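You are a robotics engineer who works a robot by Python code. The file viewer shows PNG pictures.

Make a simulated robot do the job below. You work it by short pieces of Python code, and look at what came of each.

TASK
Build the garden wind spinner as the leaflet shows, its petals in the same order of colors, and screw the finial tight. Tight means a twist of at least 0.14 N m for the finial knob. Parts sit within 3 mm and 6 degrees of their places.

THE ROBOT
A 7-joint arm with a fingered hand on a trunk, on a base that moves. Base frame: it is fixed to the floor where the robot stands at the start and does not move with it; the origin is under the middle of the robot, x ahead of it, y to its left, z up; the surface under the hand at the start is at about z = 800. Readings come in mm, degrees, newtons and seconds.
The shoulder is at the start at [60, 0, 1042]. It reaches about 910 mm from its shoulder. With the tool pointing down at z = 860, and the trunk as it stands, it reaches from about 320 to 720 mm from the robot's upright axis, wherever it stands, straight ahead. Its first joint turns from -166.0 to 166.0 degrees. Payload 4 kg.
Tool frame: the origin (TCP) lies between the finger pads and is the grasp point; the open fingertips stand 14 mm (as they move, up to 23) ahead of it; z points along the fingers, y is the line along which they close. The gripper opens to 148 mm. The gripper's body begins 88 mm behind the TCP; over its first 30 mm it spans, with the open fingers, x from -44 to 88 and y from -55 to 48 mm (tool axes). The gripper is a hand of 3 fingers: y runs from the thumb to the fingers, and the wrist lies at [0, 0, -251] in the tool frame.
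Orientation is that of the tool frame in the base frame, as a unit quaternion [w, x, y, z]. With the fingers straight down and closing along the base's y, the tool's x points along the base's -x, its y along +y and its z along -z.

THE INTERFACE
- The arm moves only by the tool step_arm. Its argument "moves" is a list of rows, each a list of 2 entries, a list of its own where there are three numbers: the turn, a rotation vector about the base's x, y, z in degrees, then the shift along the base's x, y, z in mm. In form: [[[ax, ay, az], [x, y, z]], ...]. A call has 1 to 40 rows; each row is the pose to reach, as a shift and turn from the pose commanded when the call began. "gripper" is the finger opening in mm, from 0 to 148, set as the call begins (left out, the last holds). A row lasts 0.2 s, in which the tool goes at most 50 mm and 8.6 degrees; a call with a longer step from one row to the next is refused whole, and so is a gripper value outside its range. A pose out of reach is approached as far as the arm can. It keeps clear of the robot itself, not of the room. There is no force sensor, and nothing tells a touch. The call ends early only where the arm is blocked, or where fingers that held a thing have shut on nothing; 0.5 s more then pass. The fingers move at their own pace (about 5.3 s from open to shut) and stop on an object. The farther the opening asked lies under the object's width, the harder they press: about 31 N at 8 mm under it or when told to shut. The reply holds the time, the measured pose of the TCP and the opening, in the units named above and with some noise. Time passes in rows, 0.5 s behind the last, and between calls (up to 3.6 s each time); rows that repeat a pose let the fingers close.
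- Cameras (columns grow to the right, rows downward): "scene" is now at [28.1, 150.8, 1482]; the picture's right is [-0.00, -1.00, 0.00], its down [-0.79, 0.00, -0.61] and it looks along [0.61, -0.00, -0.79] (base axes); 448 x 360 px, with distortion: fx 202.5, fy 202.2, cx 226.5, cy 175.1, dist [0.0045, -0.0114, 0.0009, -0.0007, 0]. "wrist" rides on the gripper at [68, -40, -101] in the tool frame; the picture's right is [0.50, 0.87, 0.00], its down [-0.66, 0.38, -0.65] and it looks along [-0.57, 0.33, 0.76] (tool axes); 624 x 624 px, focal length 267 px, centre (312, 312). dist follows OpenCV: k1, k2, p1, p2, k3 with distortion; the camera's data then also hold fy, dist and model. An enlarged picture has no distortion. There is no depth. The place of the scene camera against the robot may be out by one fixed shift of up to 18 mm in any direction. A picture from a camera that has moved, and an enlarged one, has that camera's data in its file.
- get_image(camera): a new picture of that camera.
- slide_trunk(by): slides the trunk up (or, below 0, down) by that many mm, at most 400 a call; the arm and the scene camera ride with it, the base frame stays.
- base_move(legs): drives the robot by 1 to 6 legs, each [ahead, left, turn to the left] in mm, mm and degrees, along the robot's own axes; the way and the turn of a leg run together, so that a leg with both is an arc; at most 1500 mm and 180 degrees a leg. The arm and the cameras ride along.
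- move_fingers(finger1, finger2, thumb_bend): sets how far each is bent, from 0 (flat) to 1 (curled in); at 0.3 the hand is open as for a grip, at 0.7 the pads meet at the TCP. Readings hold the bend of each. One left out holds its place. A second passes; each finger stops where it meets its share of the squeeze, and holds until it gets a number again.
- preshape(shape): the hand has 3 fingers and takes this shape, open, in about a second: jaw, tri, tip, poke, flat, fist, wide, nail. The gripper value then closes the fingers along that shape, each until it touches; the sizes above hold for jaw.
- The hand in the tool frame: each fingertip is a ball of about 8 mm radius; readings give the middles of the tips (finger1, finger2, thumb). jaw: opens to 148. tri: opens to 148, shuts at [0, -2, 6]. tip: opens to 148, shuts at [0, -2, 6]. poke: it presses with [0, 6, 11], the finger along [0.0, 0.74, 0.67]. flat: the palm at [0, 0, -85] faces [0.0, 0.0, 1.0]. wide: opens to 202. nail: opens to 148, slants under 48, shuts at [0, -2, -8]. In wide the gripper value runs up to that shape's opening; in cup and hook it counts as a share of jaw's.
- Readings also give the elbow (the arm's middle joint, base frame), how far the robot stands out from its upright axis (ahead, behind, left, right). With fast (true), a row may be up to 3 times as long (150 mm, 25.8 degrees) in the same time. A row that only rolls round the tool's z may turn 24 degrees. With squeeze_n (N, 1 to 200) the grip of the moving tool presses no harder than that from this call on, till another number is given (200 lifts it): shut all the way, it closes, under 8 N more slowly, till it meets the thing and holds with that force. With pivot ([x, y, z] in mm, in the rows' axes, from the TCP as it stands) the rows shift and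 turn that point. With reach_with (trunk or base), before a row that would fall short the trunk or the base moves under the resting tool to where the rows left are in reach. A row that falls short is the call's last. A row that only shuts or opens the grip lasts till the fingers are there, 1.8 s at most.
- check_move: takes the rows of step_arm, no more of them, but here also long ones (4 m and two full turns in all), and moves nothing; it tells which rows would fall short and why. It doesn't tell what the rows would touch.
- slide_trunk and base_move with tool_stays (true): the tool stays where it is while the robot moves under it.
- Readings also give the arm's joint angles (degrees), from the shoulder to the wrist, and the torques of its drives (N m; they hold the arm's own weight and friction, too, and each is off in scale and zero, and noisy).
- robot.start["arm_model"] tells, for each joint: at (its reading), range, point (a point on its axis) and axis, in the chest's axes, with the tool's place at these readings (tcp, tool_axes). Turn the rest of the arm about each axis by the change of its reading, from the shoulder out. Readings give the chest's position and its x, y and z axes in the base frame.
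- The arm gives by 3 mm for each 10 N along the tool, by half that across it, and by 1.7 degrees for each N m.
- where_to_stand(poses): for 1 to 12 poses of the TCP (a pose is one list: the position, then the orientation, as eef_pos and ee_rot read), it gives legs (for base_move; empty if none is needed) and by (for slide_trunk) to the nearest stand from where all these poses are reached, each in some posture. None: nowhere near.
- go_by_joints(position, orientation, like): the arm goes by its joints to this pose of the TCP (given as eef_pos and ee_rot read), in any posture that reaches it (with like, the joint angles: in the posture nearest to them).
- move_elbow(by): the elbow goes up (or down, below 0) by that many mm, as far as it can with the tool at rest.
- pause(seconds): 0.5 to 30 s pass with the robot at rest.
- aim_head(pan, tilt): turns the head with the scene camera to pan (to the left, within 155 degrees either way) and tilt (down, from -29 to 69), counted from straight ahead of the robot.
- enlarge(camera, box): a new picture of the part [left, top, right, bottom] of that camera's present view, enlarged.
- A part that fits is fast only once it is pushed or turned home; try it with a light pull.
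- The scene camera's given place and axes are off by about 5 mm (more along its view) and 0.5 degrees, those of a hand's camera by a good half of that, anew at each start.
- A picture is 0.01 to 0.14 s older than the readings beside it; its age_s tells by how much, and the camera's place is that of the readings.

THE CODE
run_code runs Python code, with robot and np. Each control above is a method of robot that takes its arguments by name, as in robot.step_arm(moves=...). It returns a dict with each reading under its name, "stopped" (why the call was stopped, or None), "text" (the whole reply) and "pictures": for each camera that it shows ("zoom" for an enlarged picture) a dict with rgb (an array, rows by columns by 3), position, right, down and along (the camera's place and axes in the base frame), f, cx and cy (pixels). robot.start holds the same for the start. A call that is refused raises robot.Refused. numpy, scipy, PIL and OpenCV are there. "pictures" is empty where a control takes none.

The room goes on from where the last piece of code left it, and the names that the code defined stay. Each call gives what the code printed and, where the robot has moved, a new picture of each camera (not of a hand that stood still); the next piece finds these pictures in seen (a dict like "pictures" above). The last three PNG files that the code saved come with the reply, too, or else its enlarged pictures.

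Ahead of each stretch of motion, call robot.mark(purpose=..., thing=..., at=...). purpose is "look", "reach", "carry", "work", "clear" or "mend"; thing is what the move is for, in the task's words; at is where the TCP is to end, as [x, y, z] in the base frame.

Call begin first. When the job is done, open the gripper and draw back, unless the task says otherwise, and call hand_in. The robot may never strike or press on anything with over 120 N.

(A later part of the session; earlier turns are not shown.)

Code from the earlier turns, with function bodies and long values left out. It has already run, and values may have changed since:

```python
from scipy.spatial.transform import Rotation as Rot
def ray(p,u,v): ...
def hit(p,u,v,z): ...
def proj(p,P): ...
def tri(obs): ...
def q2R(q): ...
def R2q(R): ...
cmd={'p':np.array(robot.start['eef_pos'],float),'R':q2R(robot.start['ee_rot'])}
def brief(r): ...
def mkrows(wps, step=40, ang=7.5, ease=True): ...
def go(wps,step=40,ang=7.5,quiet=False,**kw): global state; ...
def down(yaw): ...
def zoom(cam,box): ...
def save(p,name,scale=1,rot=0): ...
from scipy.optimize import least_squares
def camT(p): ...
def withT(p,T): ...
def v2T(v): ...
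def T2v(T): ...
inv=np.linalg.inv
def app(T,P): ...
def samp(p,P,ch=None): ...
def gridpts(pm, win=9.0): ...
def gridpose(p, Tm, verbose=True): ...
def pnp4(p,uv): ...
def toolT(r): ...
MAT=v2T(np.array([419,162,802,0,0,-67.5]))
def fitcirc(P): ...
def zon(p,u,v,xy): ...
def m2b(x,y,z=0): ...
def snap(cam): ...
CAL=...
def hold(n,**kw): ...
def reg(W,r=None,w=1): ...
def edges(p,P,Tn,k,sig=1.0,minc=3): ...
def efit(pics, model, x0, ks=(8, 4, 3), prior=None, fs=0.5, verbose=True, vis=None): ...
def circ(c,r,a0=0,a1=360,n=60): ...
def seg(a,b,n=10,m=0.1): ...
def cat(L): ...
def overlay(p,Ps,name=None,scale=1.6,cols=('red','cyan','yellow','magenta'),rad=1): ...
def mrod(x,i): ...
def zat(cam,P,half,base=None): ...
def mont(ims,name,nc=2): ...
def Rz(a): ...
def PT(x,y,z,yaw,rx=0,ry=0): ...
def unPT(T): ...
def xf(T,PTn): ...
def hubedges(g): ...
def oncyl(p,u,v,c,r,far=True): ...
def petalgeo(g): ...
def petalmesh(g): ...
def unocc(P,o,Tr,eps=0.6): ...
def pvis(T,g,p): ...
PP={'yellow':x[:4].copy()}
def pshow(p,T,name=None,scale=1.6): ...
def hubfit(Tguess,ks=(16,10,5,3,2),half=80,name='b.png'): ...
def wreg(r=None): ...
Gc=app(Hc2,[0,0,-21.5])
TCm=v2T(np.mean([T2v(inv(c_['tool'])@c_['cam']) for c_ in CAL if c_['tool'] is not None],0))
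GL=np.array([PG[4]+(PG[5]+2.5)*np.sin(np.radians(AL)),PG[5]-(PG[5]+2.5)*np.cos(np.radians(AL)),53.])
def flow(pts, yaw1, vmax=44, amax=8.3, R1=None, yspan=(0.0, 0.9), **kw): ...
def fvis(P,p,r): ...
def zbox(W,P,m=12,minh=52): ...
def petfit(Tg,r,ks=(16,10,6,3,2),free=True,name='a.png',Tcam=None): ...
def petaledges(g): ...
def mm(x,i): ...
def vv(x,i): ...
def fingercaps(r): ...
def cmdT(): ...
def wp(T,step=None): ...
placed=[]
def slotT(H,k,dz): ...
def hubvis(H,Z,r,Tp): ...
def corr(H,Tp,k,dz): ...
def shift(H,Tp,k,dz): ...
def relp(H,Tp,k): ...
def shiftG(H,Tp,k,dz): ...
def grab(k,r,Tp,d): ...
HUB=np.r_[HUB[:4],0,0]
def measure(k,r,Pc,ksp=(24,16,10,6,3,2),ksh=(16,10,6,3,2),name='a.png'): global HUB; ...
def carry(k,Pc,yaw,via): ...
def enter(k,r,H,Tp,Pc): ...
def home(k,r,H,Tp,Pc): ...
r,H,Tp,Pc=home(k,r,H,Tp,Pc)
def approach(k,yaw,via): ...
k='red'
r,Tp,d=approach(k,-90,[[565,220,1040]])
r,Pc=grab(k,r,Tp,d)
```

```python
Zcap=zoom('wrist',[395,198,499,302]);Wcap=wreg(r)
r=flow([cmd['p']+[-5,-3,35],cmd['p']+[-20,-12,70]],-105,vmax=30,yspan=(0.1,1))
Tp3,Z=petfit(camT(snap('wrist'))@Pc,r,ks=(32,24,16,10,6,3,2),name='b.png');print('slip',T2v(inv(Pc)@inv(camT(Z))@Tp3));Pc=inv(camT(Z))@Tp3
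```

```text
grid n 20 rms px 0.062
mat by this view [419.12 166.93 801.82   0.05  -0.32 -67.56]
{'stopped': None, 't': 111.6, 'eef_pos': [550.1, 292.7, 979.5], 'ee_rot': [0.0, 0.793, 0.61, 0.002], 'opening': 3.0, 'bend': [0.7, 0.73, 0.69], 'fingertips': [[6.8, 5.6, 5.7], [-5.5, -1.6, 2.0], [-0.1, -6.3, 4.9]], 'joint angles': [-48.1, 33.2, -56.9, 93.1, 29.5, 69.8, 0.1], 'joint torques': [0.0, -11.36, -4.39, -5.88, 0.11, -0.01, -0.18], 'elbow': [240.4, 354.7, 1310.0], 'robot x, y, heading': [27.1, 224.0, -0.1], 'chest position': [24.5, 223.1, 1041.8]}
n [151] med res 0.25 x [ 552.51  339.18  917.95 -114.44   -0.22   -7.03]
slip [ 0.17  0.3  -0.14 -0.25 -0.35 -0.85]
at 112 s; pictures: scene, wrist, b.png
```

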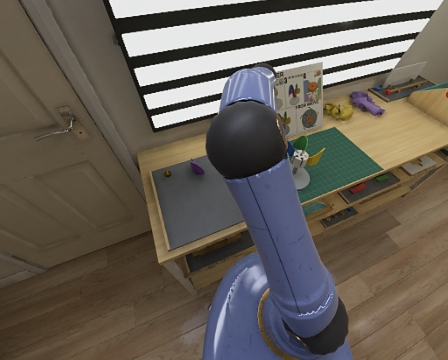

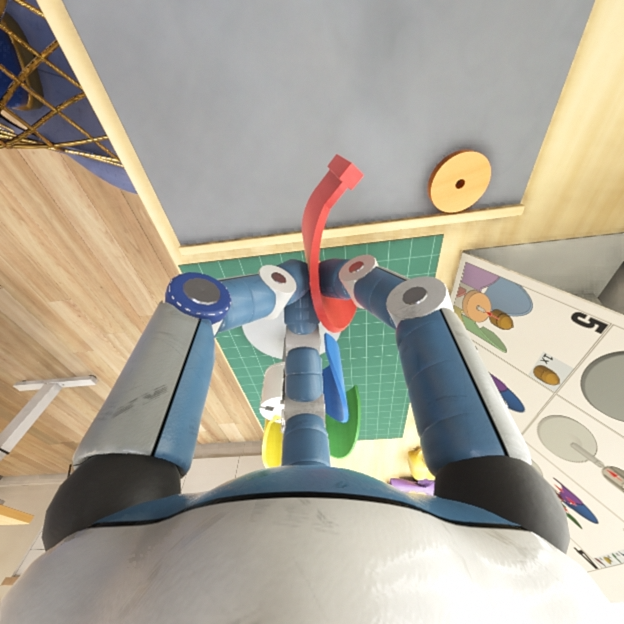

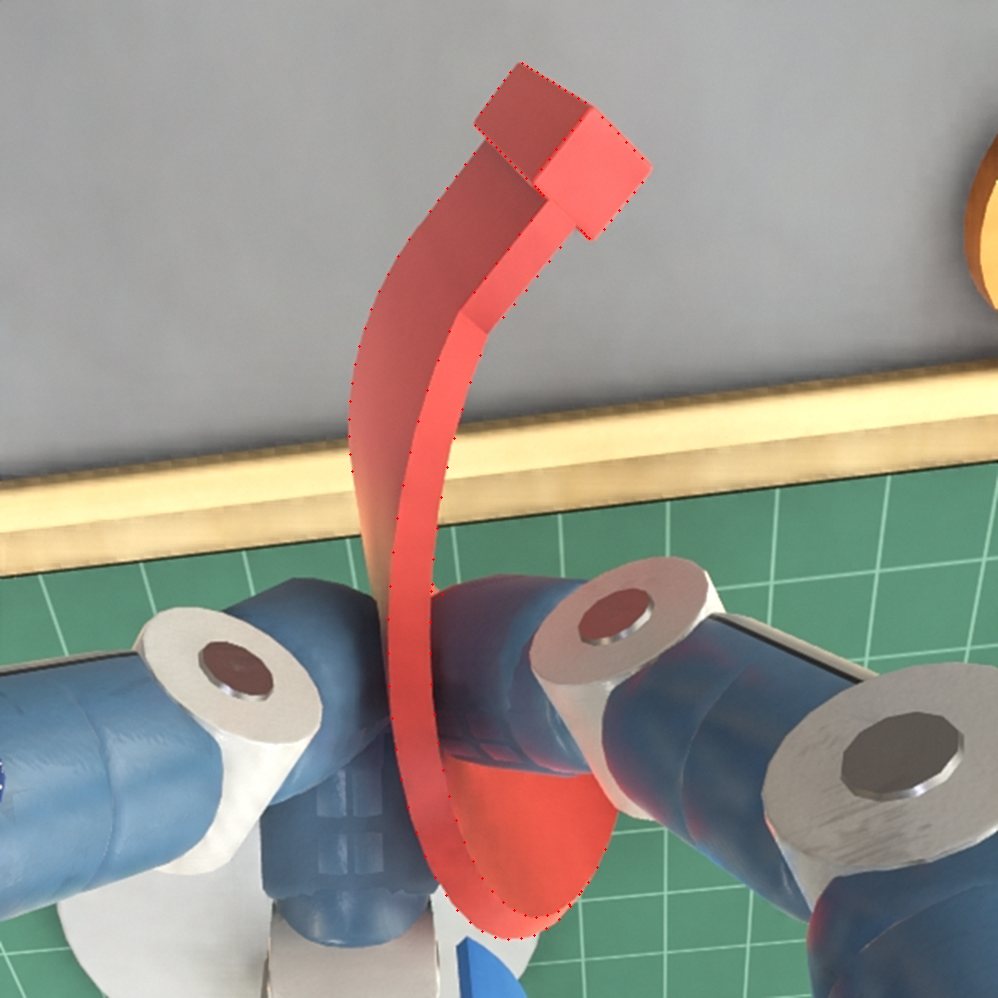

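```python
def hecal():
    def f(x):
        o=[]
        for c_ in CAL:
            e=T2v(inv(c_['cam']@v2T(x[:6]))@MAT@v2T(x[6:])@c_['mat']);o.append(c_['w']*e*np.array([1,1,1,8,8,8]))
        return np.concatenate(o+[x*0.15])
    s=least_squares(f,np.zeros(12),loss='soft_l1');print(s.x,np.sqrt(np.mean(s.fun**2)));return v2T(s.x[:6]),MAT@v2T(s.x[6:])@inv(MAT)
dW,W2B=hecal()
def wreg(r=None):
    W=snap('wrist');Tn=inv(W2B)@camT(W)@dW
    Tm,G=gridpose(W,inv(MAT)@Tn)
    if Tm is None or len(G)<10 or np.linalg.norm((MAT@Tm-Tn)[:3,3])>4: print('no grid');wreg.n=0;return withT(W,Tn)
    CAL.append(dict(tool=toolT(r) if r else None,cam=camT(W),mat=Tm,w=min(1,len(G)/80)));wreg.n=len(G)
    return withT(W,MAT@Tm)
def carry(k,Pc,yaw,via,up=70):
    Tt=W2B@slotT(PT(*HUB),k,10)@inv(Pc)@inv(TCm@dW);p=Tt[:3,3];print(p)
    r=flow([cmd['p']+[0,0,up]]+via+[p+[0,0,45],p+[0,0,15],p],yaw,R1=Rot.from_matrix(Tt[:3,:3]),vmax=40,yspan=(0.05,0.82))
    return (r,)+measure(k,r,Pc,name='b.png')
r,H,Tp,Pc=carry(k,Pc,-173,[[500,200,1050]],up=30);print(wreg.n)
if measure.ok:
    r=go([wp(corr(H,Tp,k,6),4),wp(corr(H,Tp,k,2.2),1.5)],quiet=True)
    H,Tp,Pc=measure(k,r,Pc,name='a.png')
```

```text
[ 0.84  3.35  2.12  0.2   0.04 -0.28 -0.42  2.95  0.74  0.01  0.02  0.22] 0.3527699163249467
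[ 511.8    95.11 1004.58]
{'stopped': None, 't': 114.3, 'eef_pos': [512.6, 95.9, 1006.6], 'ee_rot': [0.01, 0.997, 0.062, 0.054], 'opening': 3.4, 'bend': [0.69, 0.73, 0.69], 'fingertips': [[6.8, 4.5, 5.9], [-5.5, -1.6, 2.0], [-0.1, -6.3, 4.9]], 'joint angles': [-39.1, 32.0, -76.9, 102.6, 37.1, 67.7, 35.1], 'joint torques': [0.2, -8.42, -5.06, -5.83, 0.26, -0.22, -0.17], 'elbow': [252.8, 313.6, 1322.7], 'robot x, y, heading': [27.1, 224.0, -0.1], 'chest position': [25.8, 223.1, 1041.7]}
>> in slot frame [-0.52 -2.34 11.11 -0.54 -1.77 -1.19] hub [572.57 104.04 935.93 177.47   0.41  -1.57] res 0.28 0.31
   tool-cmd [-2.97 -3.59  1.62] [ 0.39  0.03 -0.05] slip [ 1.32 -1.06 -0.83 -1.23 -1.85 -0.58] t 114.3
91
>> in slot frame [-0.1  -2.36  2.05  1.61  0.08 -0.52] hub [572.57 104.05 936.02 177.46   0.18  -1.37] res 0.23 0.34
   tool-cmd [-2.2  -2.84  1.73] [0.44 0.14 0.39] slip [ 0.4  -1.2  -0.11 -0.11 -0.2   1.17] t 115.7
at 116 s; pictures: scene, wrist, b.png, a.png
```

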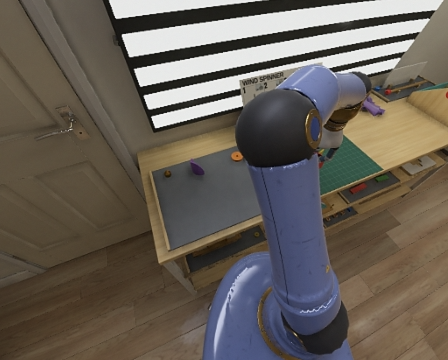

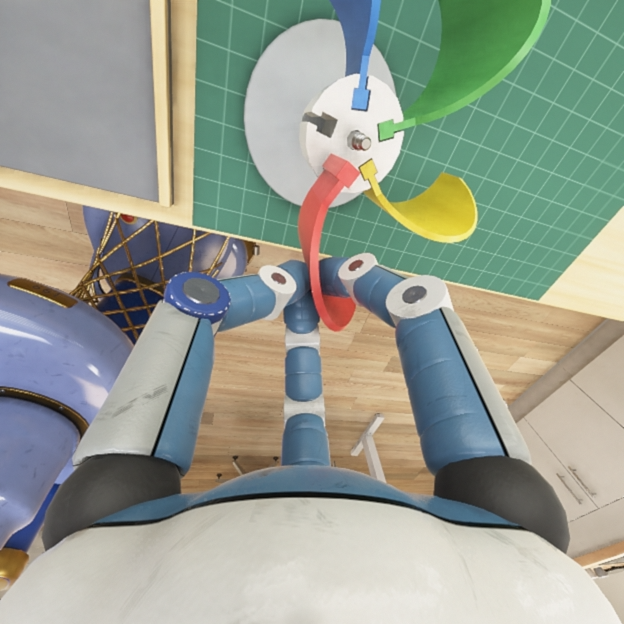

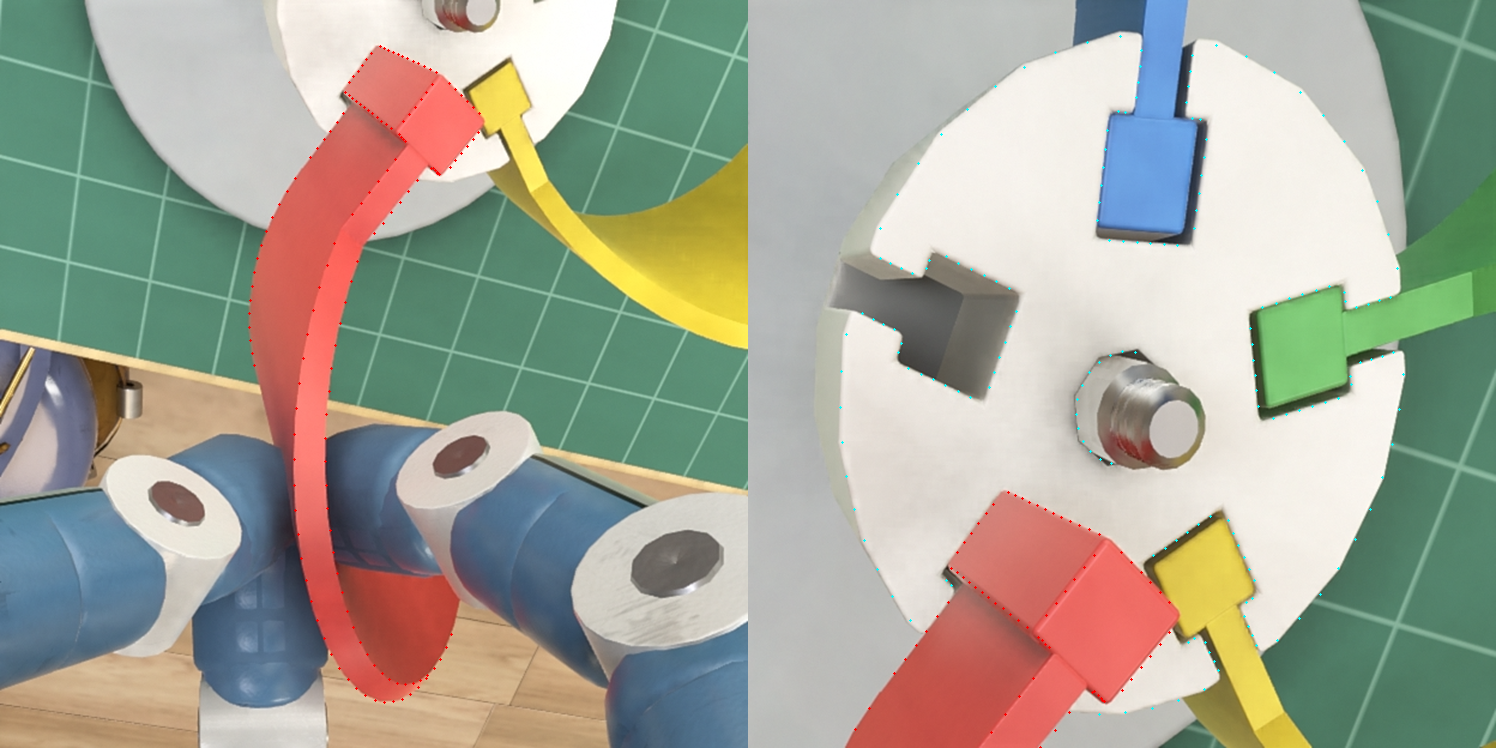

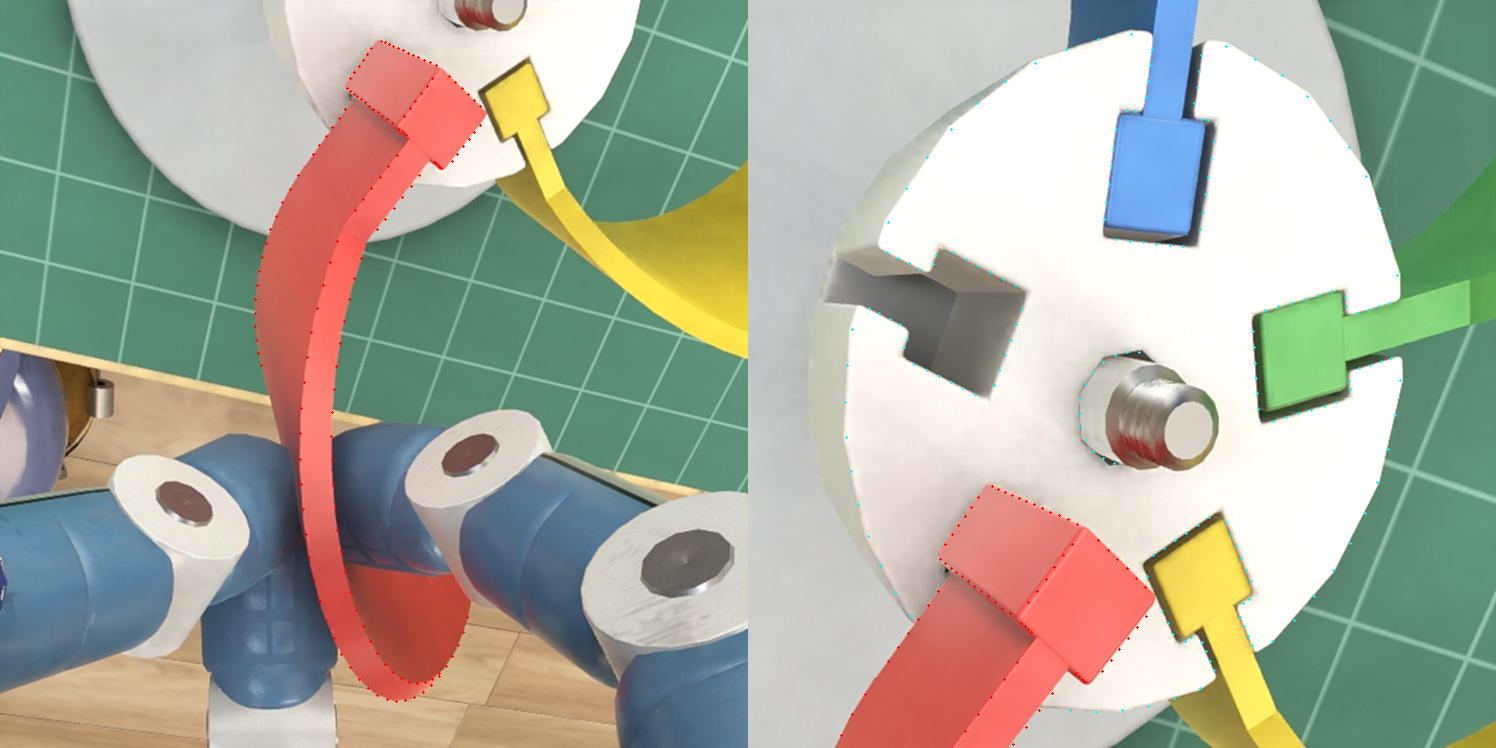

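```python
r,H,Tp,Pc=enter(k,r,H,Tp,Pc);brief(r)
```

```text
>> in slot frame [-0.65 -1.09  1.84  1.96  0.19  0.84] hub [572.57 104.08 936.02 177.47   0.25  -1.38] res 0.26 0.36
   tool-cmd [-2.11 -3.18  1.14] [ 0.39 -0.15  0.35] slip [-0.14 -1.59  0.36  0.19  0.54  2.  ] t 116.3
>> in slot frame [ 0.42 -0.72  1.53  0.91  0.06  0.44] hub [572.55 104.07 935.95 177.47   0.33  -1.42] res 0.28 0.36
   tool-cmd [-2.9  -3.03  0.6 ] [ 0.24 -0.15  0.19] slip [-0.22 -0.95  0.3  -0.01  0.41  1.08] t 117.0
>> in slot frame [-0.   -1.23  1.54  1.32  0.14  0.57] hub [572.55 104.08 936.02 177.47   0.28  -1.44] res 0.27 0.32
   tool-cmd [-2.92 -2.2   0.78] [ 0.24 -0.15  0.2 ] slip [-0.07 -0.4   0.14  0.02  0.12  0.41] t 117.2
{'stopped': None, 't': 117.2, 'eef_pos': [508.4, 94.6, 995.7], 'ee_rot': [0.027, 0.997, 0.04, 0.06], 'opening': 3.1, 'bend': [0.69, 0.73, 0.69], 'fingertips': [[8.1, 4.6, 6.3], [-5.5, -1.6, 2.0], [-0.1, -6.3, 4.9]], 'joint angles': [-41.7, 32.4, -78.4, 105.6, 37.3, 63.8, 37.3], 'joint torques': [-0.19, -8.81, -5.21, -5.52, 0.18, -0.27, -0.16], 'elbow': [247.4, 320.3, 1323.9], 'robot x, y, heading': [27.1, 224.0, -0.1], 'chest position': [25.9, 223.1, 1041.7]}
at 117 s; pictures: scene, wrist, b.png
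```

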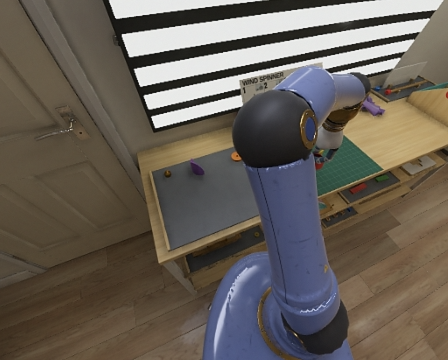

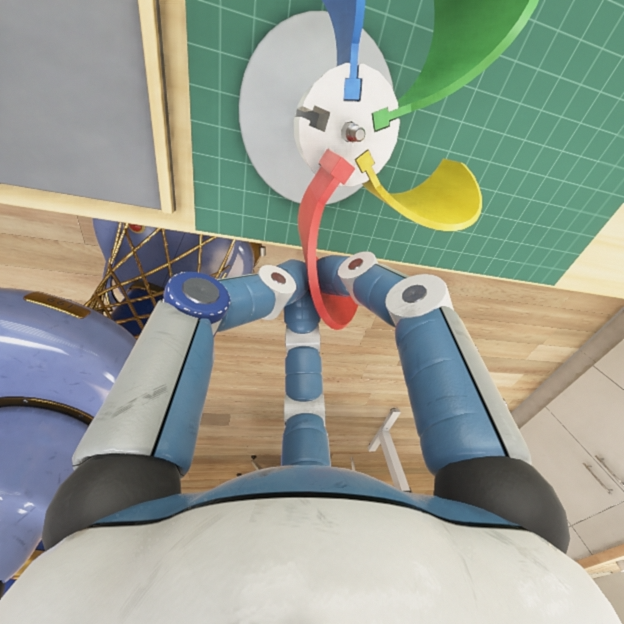

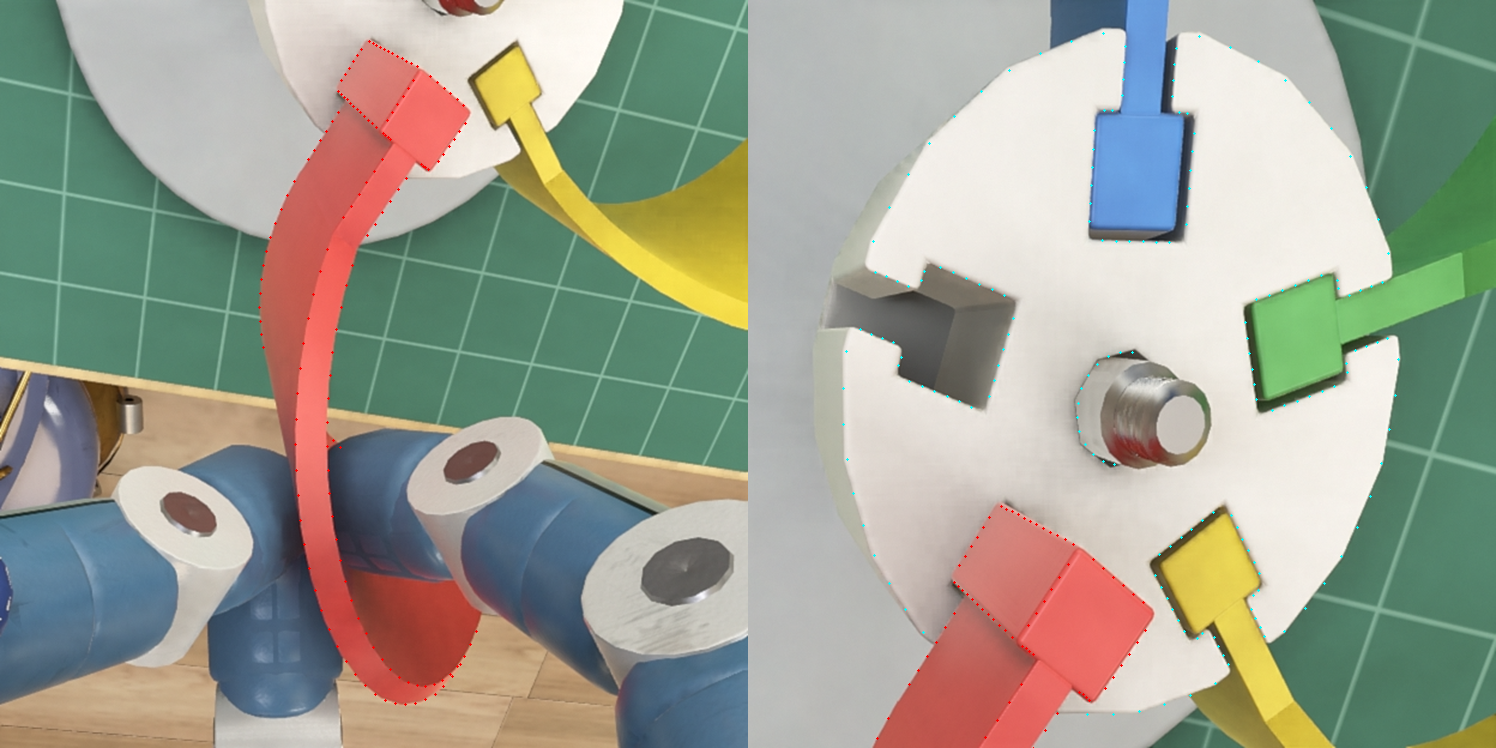

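```python
r=robot.pause(seconds=1.0)
H,Tp,Pc=measure(k,r,Pc,name=None)
r=robot.pause(seconds=0.5);brief(r)
H,Tp,Pc=measure(k,r,Pc)
```

```text
>> in slot frame [ 0.05 -2.49  1.76  2.92  0.09  0.82] hub [572.55 104.06 935.96 177.46   0.38  -1.4 ] res 0.25 0.35
   tool-cmd [-2.9  -2.2   0.82] [ 0.24 -0.16  0.21] slip [ 0.05 -1.23  0.1   0.03  0.27  1.56] t 118.2
{'stopped': None, 't': 118.7, 'eef_pos': [508.5, 94.6, 995.8], 'ee_rot': [0.027, 0.997, 0.04, 0.06], 'opening': 3.1, 'bend': [0.69, 0.73, 0.69], 'fingertips': [[9.7, 3.5, 6.1], [-5.5, -1.6, 2.0], [-0.1, -6.3, 4.9]], 'joint angles': [-41.6, 32.4, -78.4, 105.6, 37.4, 63.8, 37.3], 'joint torques': [-0.32, -8.68, -5.27, -5.41, 0.16, -0.28, -0.15], 'elbow': [247.4, 320.3, 1323.9], 'robot x, y, heading': [27.1, 224.0, -0.1], 'chest position': [25.9, 223.1, 1041.7]}
>> in slot frame [ 0.07 -3.13  1.88  3.58  0.2   0.85] hub [572.55 104.07 935.99 177.47   0.2   -1.39] res 0.29 0.36
   tool-cmd [-2.84 -2.21  0.87] [ 0.24 -0.16  0.21] slip [ 0.05 -0.66  0.11 -0.07  0.05  0.67] t 118.7
at 119 s; pictures: scene, wrist, a.png
```

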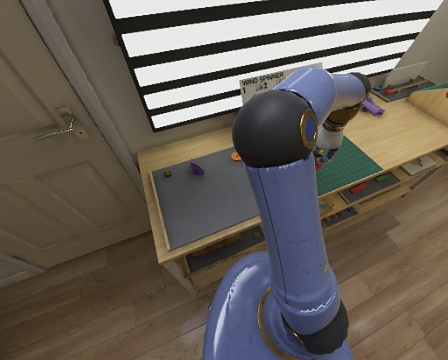

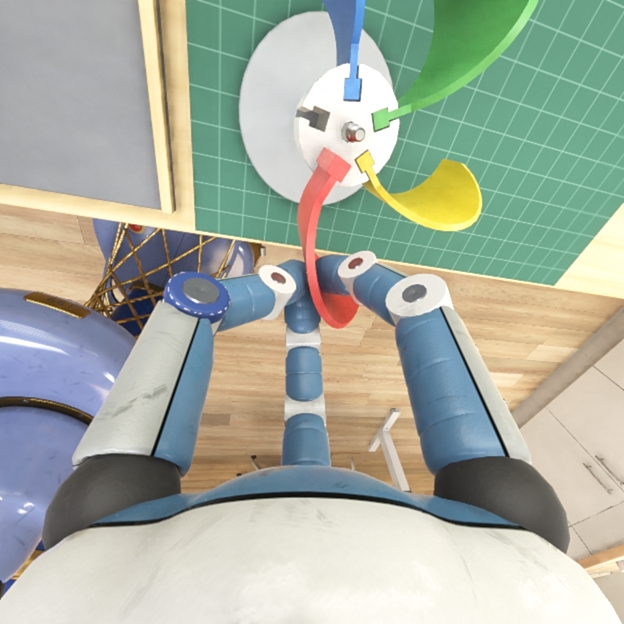

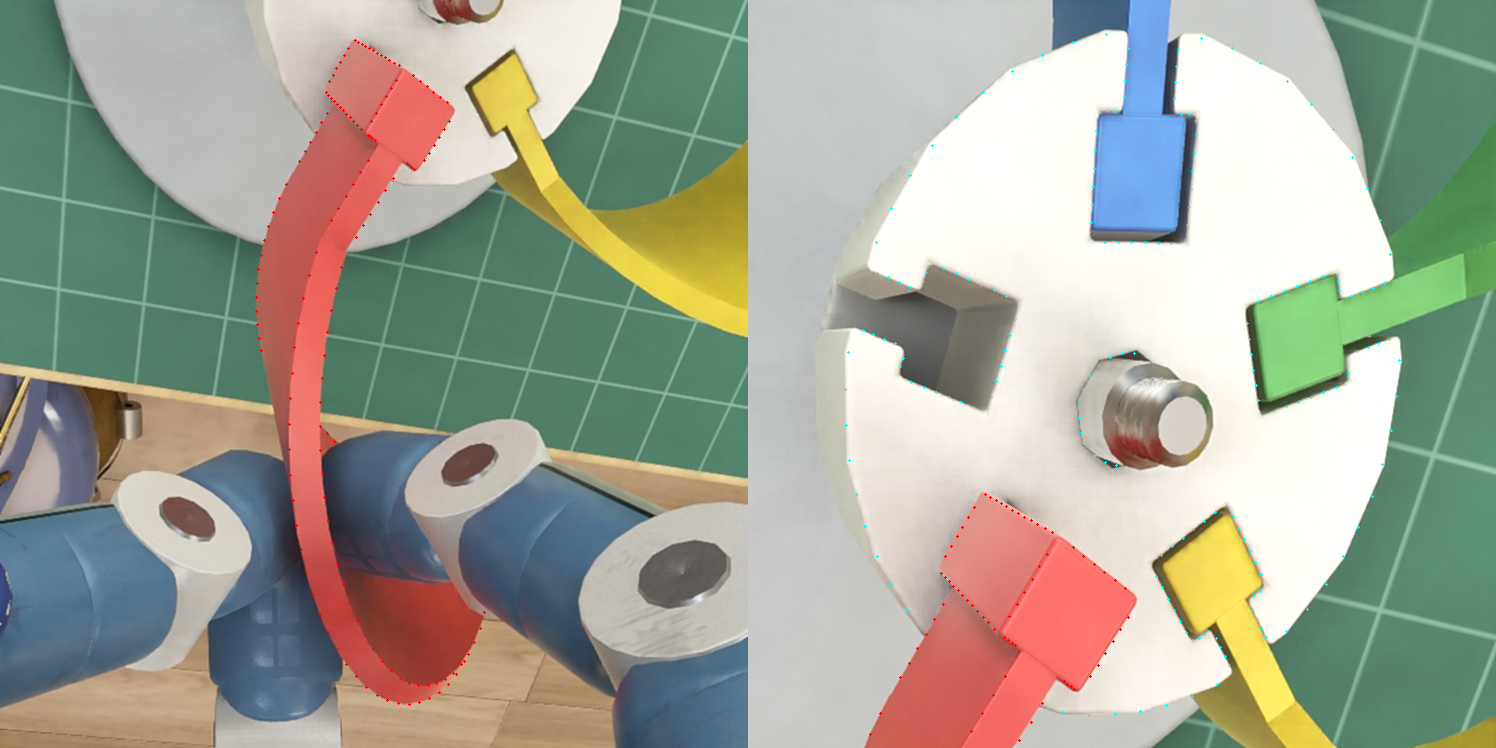

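```python
r=go([wp(slotT(H,k,1.2)@PT(0,1.3,0,-1.5)@inv(Tp)@cmdT())],quiet=True)
H,Tp,Pc=measure(k,r,Pc,name='b.png');e=relp(H,Tp,k)
if abs(e[0])<0.6 and -0.1<e[1]<1.1:
    tgt=lambda dz: cmd['p']+app(slotT(H,k,dz),[0,0.5,0])-Tp[:3,3]
    r=go([(tgt(-0.5),None),(tgt(-4),None,1.8)])
    H,Tp,Pc=measure(k,r,Pc)
```

```text
>> in slot frame [ 1.25  1.03  1.43 -0.69 -0.49  0.42] hub [572.59 104.05 935.85 177.47   0.55  -1.33] res 0.29 0.31
   tool-cmd [-4.61 -2.39  0.67] [ 0.14 -0.22  0.14] slip [-0.28 -0.91  0.33 -0.23  0.45  0.88] t 119.4
at 119 s; pictures: scene, wrist, b.png
```

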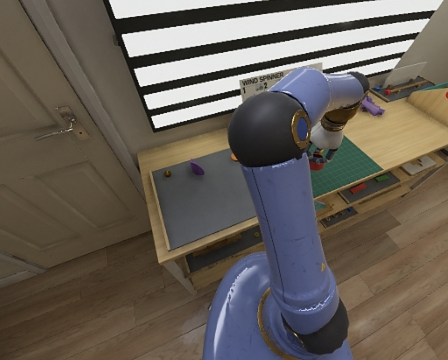

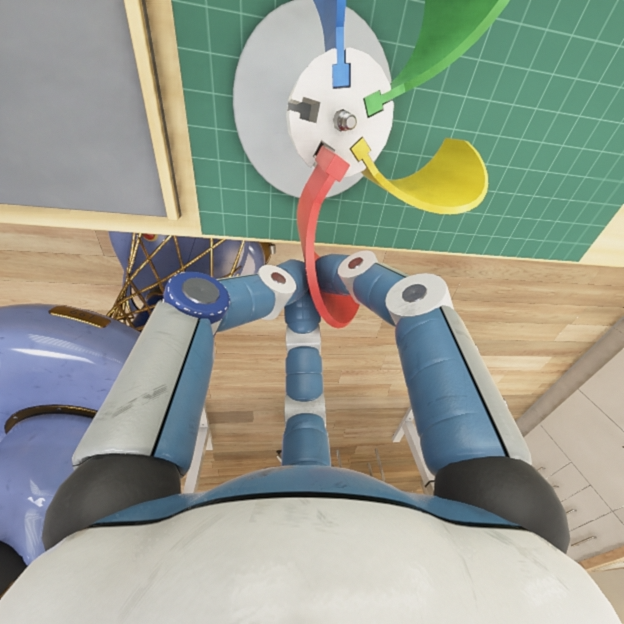

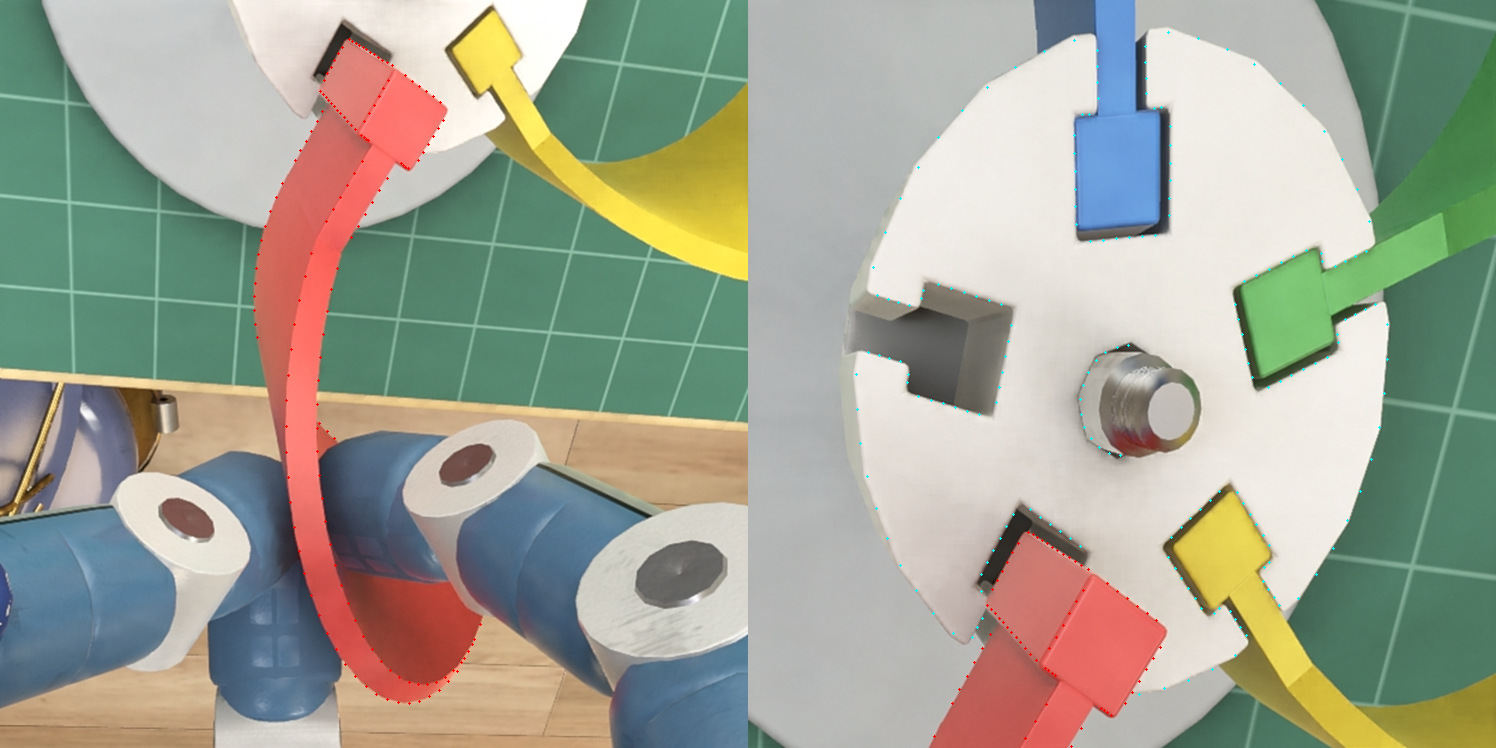

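```python
tgt=lambda dz: cmd['p']+app(slotT(H,k,dz),[0,0.8,0])-Tp[:3,3]
r=go([(tgt(1.0),None),(tgt(-0.7),None),(tgt(-3.5),None,1.5)])
H,Tp,Pc=measure(k,r,Pc)
```

```text
{'stopped': None, 't': 120.7, 'eef_pos': [508.6, 92.6, 991.8], 'ee_rot': [0.029, 0.998, -0.005, 0.053], 'opening': 3.0, 'bend': [0.69, 0.73, 0.69], 'fingertips': [[8.5, 4.1, 6.2], [-5.2, -1.2, 2.8], [-0.1, -6.3, 4.9]], 'joint angles': [-41.4, 34.3, -78.7, 105.1, 38.0, 64.6, 42.0], 'joint torques': [-0.52, -8.0, -4.21, -5.74, 0.69, -0.46, -0.12], 'elbow': [254.0, 326.5, 1319.6], 'robot x, y, heading': [27.1, 224.0, -0.1], 'chest position': [25.4, 223.0, 1041.7]}
>> in slot frame [-1.61  0.5  -0.26  0.56 -1.62  2.04] hub [572.73 104.37 935.88 176.74   0.73  -1.05] res 0.31 0.26
   tool-cmd [-4.09 -2.63  1.97] [ 0.12 -0.26  0.14] slip [-1.19 -1.11  1.84 -1.    1.84  0.54] t 120.7
at 121 s; pictures: scene, wrist, a.png
```

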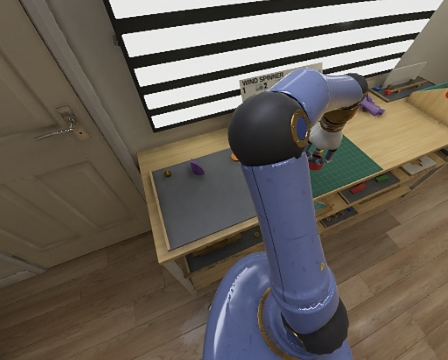

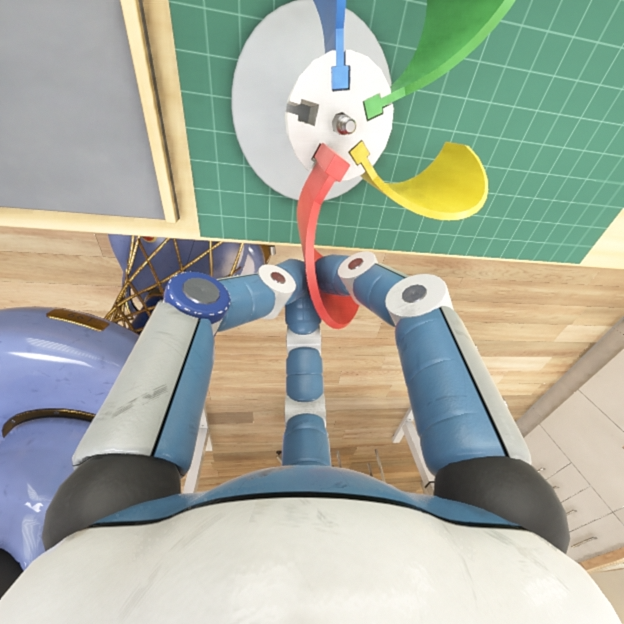

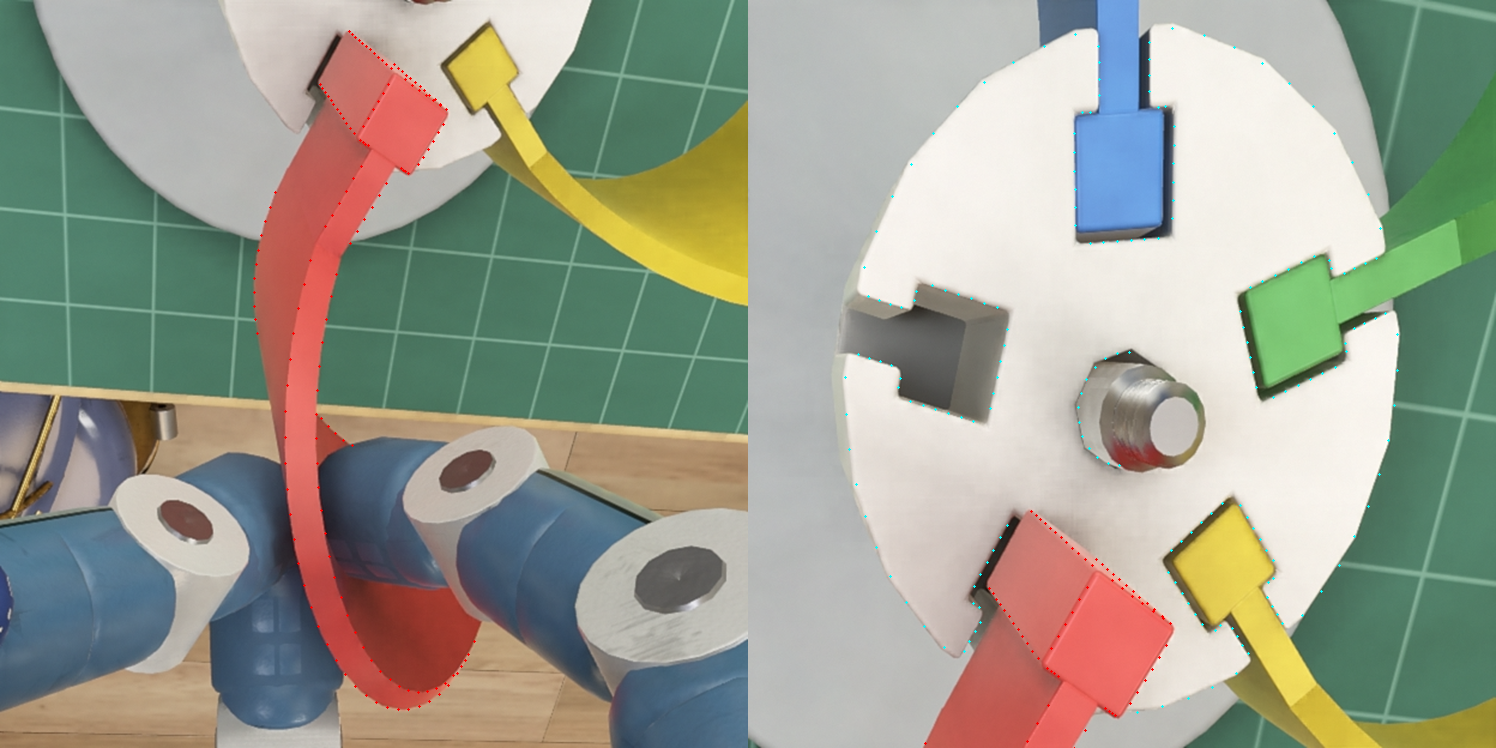

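```python
robot.mark(purpose='mend',thing='red petal',at=(cmd['p']+[0,0,3]).tolist())
r=go([(cmd['p']+[0,0,3.2],None,1.6)],quiet=True)
H,Tp,Pc=measure(k,r,Pc,name='b.png')
r=go([wp(corr(H,Tp,k,1.8))])
H,Tp,Pc=measure(k,r,Pc)
```

```text
>> in slot frame [-1.38  0.72 -0.3   0.37 -0.82 -0.48] hub [572.69 104.31 935.93 176.77   0.42  -1.01] res 0.34 0.34
   tool-cmd [-2.45 -2.5   0.83] [ 0.15 -0.21  0.2 ] slip [ 1.86  0.61 -1.98  0.53 -2.42 -0.26] t 121.3
{'stopped': None, 't': 122.0, 'eef_pos': [507.7, 94.2, 995.6], 'ee_rot': [0.034, 0.998, -0.01, 0.057], 'opening': 3.0, 'bend': [0.69, 0.73, 0.69], 'fingertips': [[8.0, 3.6, 6.3], [-5.3, -1.7, 2.2], [-0.1, -6.3, 4.9]], 'joint angles': [-43.0, 33.8, -79.9, 105.7, 37.6, 64.1, 42.9], 'joint torques': [-0.84, -8.96, -5.55, -5.59, 0.1, -0.27, -0.1], 'elbow': [253.8, 329.5, 1315.7], 'robot x, y, heading': [27.1, 224.0, -0.1], 'chest position': [26.1, 223.0, 1041.7]}
>> in slot frame [-0.2   1.14  1.   -0.83 -0.03  0.38] hub [572.69 104.18 935.82 176.72   0.55  -1.18] res 0.29 0.35
   tool-cmd [-2.75 -2.98 -0.07] [ 0.51 -0.28  0.03] slip [-0.34  0.96 -0.07  0.46  0.15 -0.7 ] t 122.0
at 122 s; pictures: scene, wrist, b.png, a.png
```

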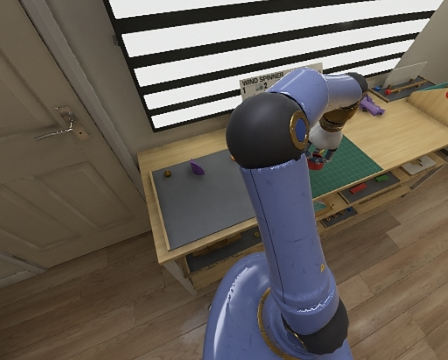

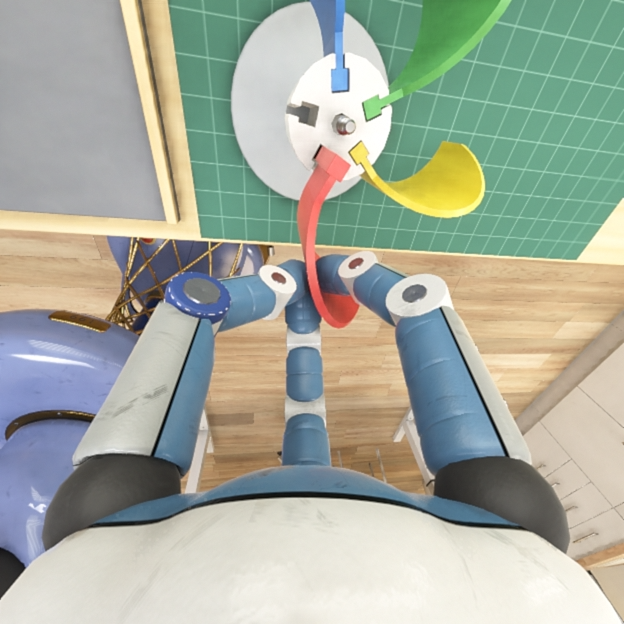

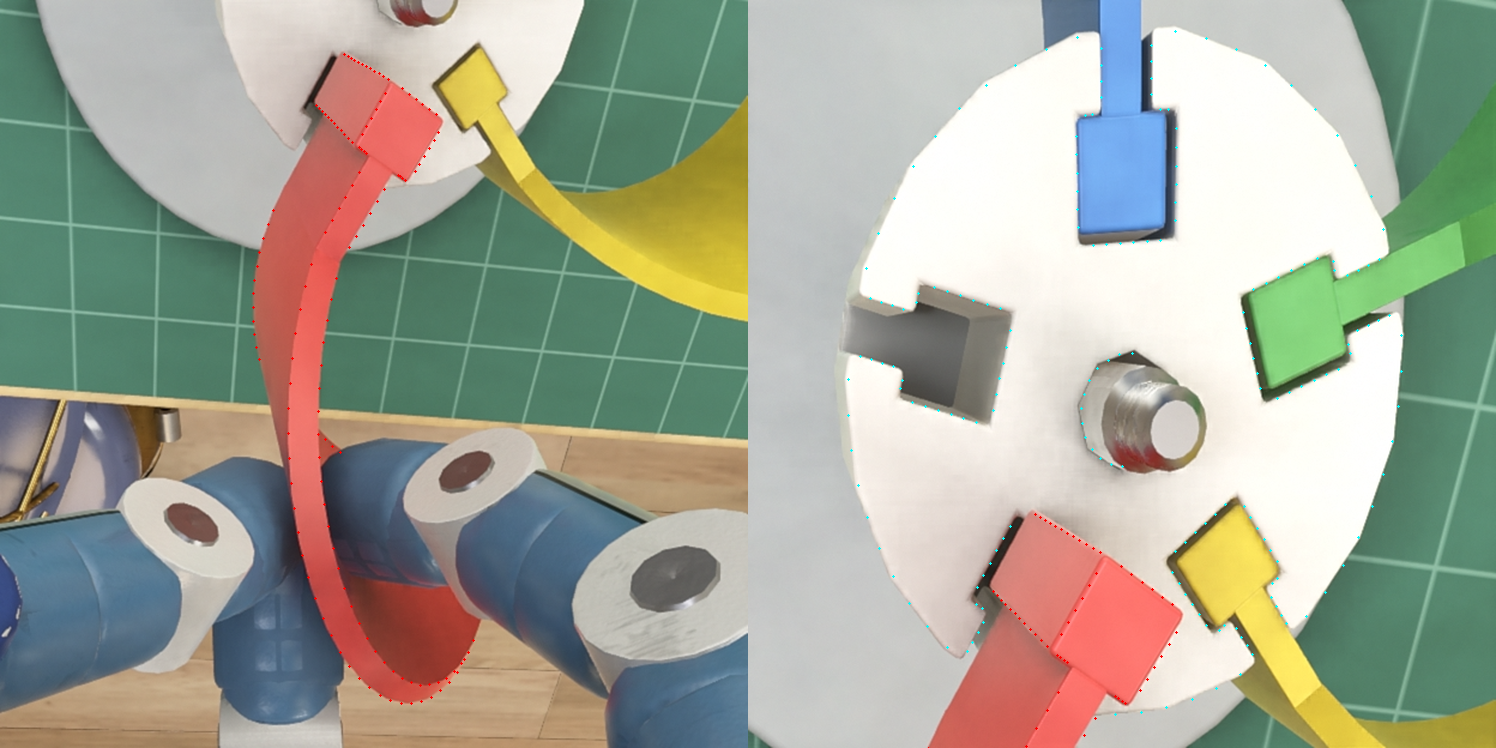

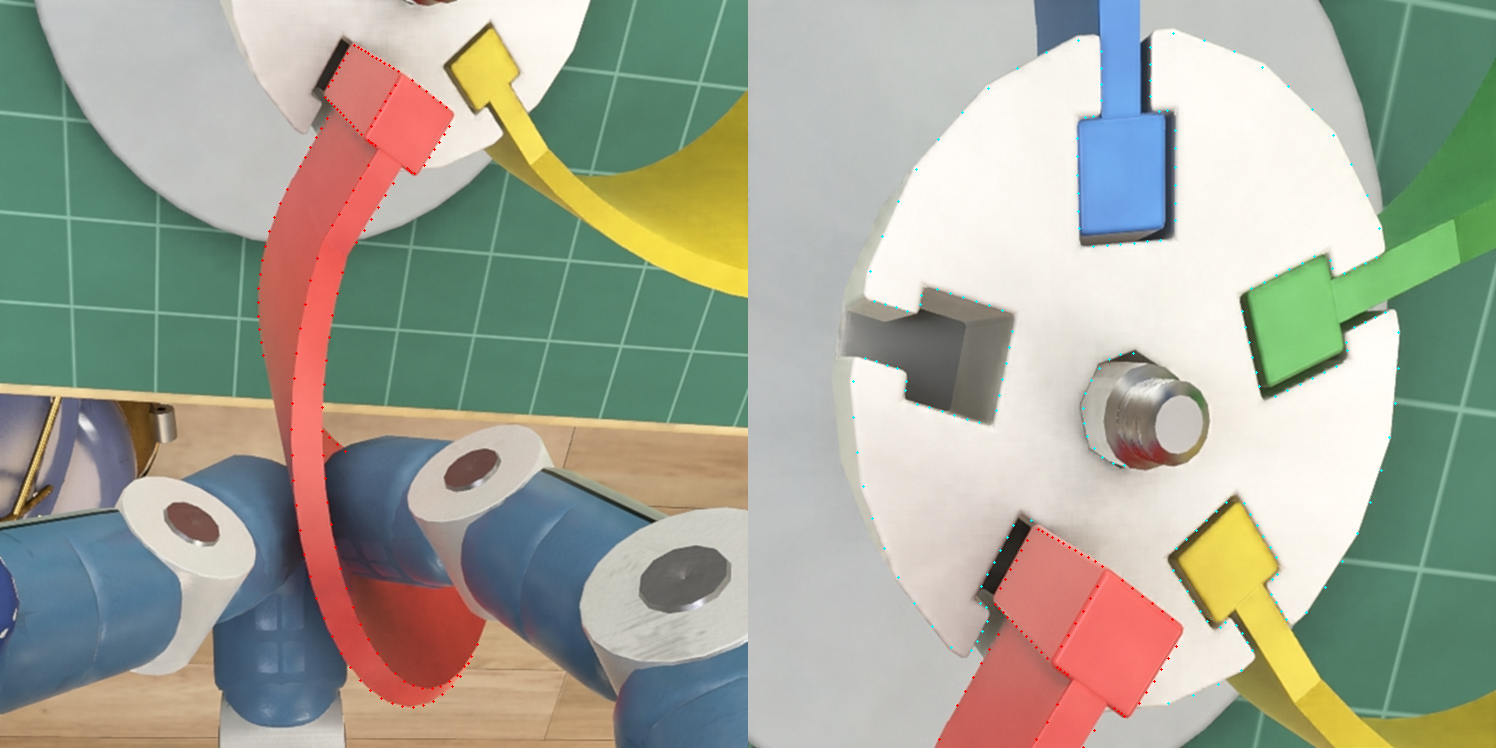

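```python
robot.mark(purpose='carry',thing='red petal',at=(cmd['p']+[0,0,-40]).tolist())
r=go([(shift(H,Tp,k,0.9),None)],quiet=True)
H,Tp,Pc=measure(k,r,Pc,name='b.png');e=relp(H,Tp,k)
if abs(e[0])<0.55 and abs(e[1]+7*np.radians(e[3]))<0.4:
    r=go([(shift(H,Tp,k,-3),None,2)])
    H,Tp,Pc=measure(k,r,Pc)
```

```text
>> in slot frame [-0.33 -0.21  1.25 -0.84 -0.01  0.57] hub [572.7  104.16 935.78 176.73   0.4   -1.03] res 0.27 0.27
   tool-cmd [-2.72 -2.82 -0.02] [ 0.49 -0.26  0.04] slip [-0.34 -0.04  0.23 -0.14  0.36 -0.02] t 122.4
{'stopped': None, 't': 123.2, 'eef_pos': [508.3, 95.7, 992.7], 'ee_rot': [0.034, 0.998, -0.009, 0.056], 'opening': 3.0, 'bend': [0.69, 0.73, 0.69], 'fingertips': [[8.0, 3.6, 6.3], [-5.3, -1.7, 2.2], [-0.1, -6.3, 4.9]], 'joint angles': [-43.2, 33.9, -79.8, 106.2, 37.8, 63.7, 42.9], 'joint torques': [-0.36, -9.01, -5.29, -5.17, 0.2, -0.3, -0.19], 'elbow': [248.6, 331.7, 1316.8], 'robot x, y, heading': [27.1, 224.0, -0.1], 'chest position': [25.9, 223.1, 1041.7]}
>> in slot frame [ 0.19 -0.26 -1.24 -0.9  -0.25  0.68] hub [572.69 104.15 935.75 176.73   0.6   -0.92] res 0.26 0.26
   tool-cmd [-3.06 -2.54  1.52] [ 0.5  -0.26  0.06] slip [-0.21  0.03  0.17 -0.04  0.23 -0.07] t 123.2
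at 123 s; pictures: scene, wrist, b.png, a.png
```

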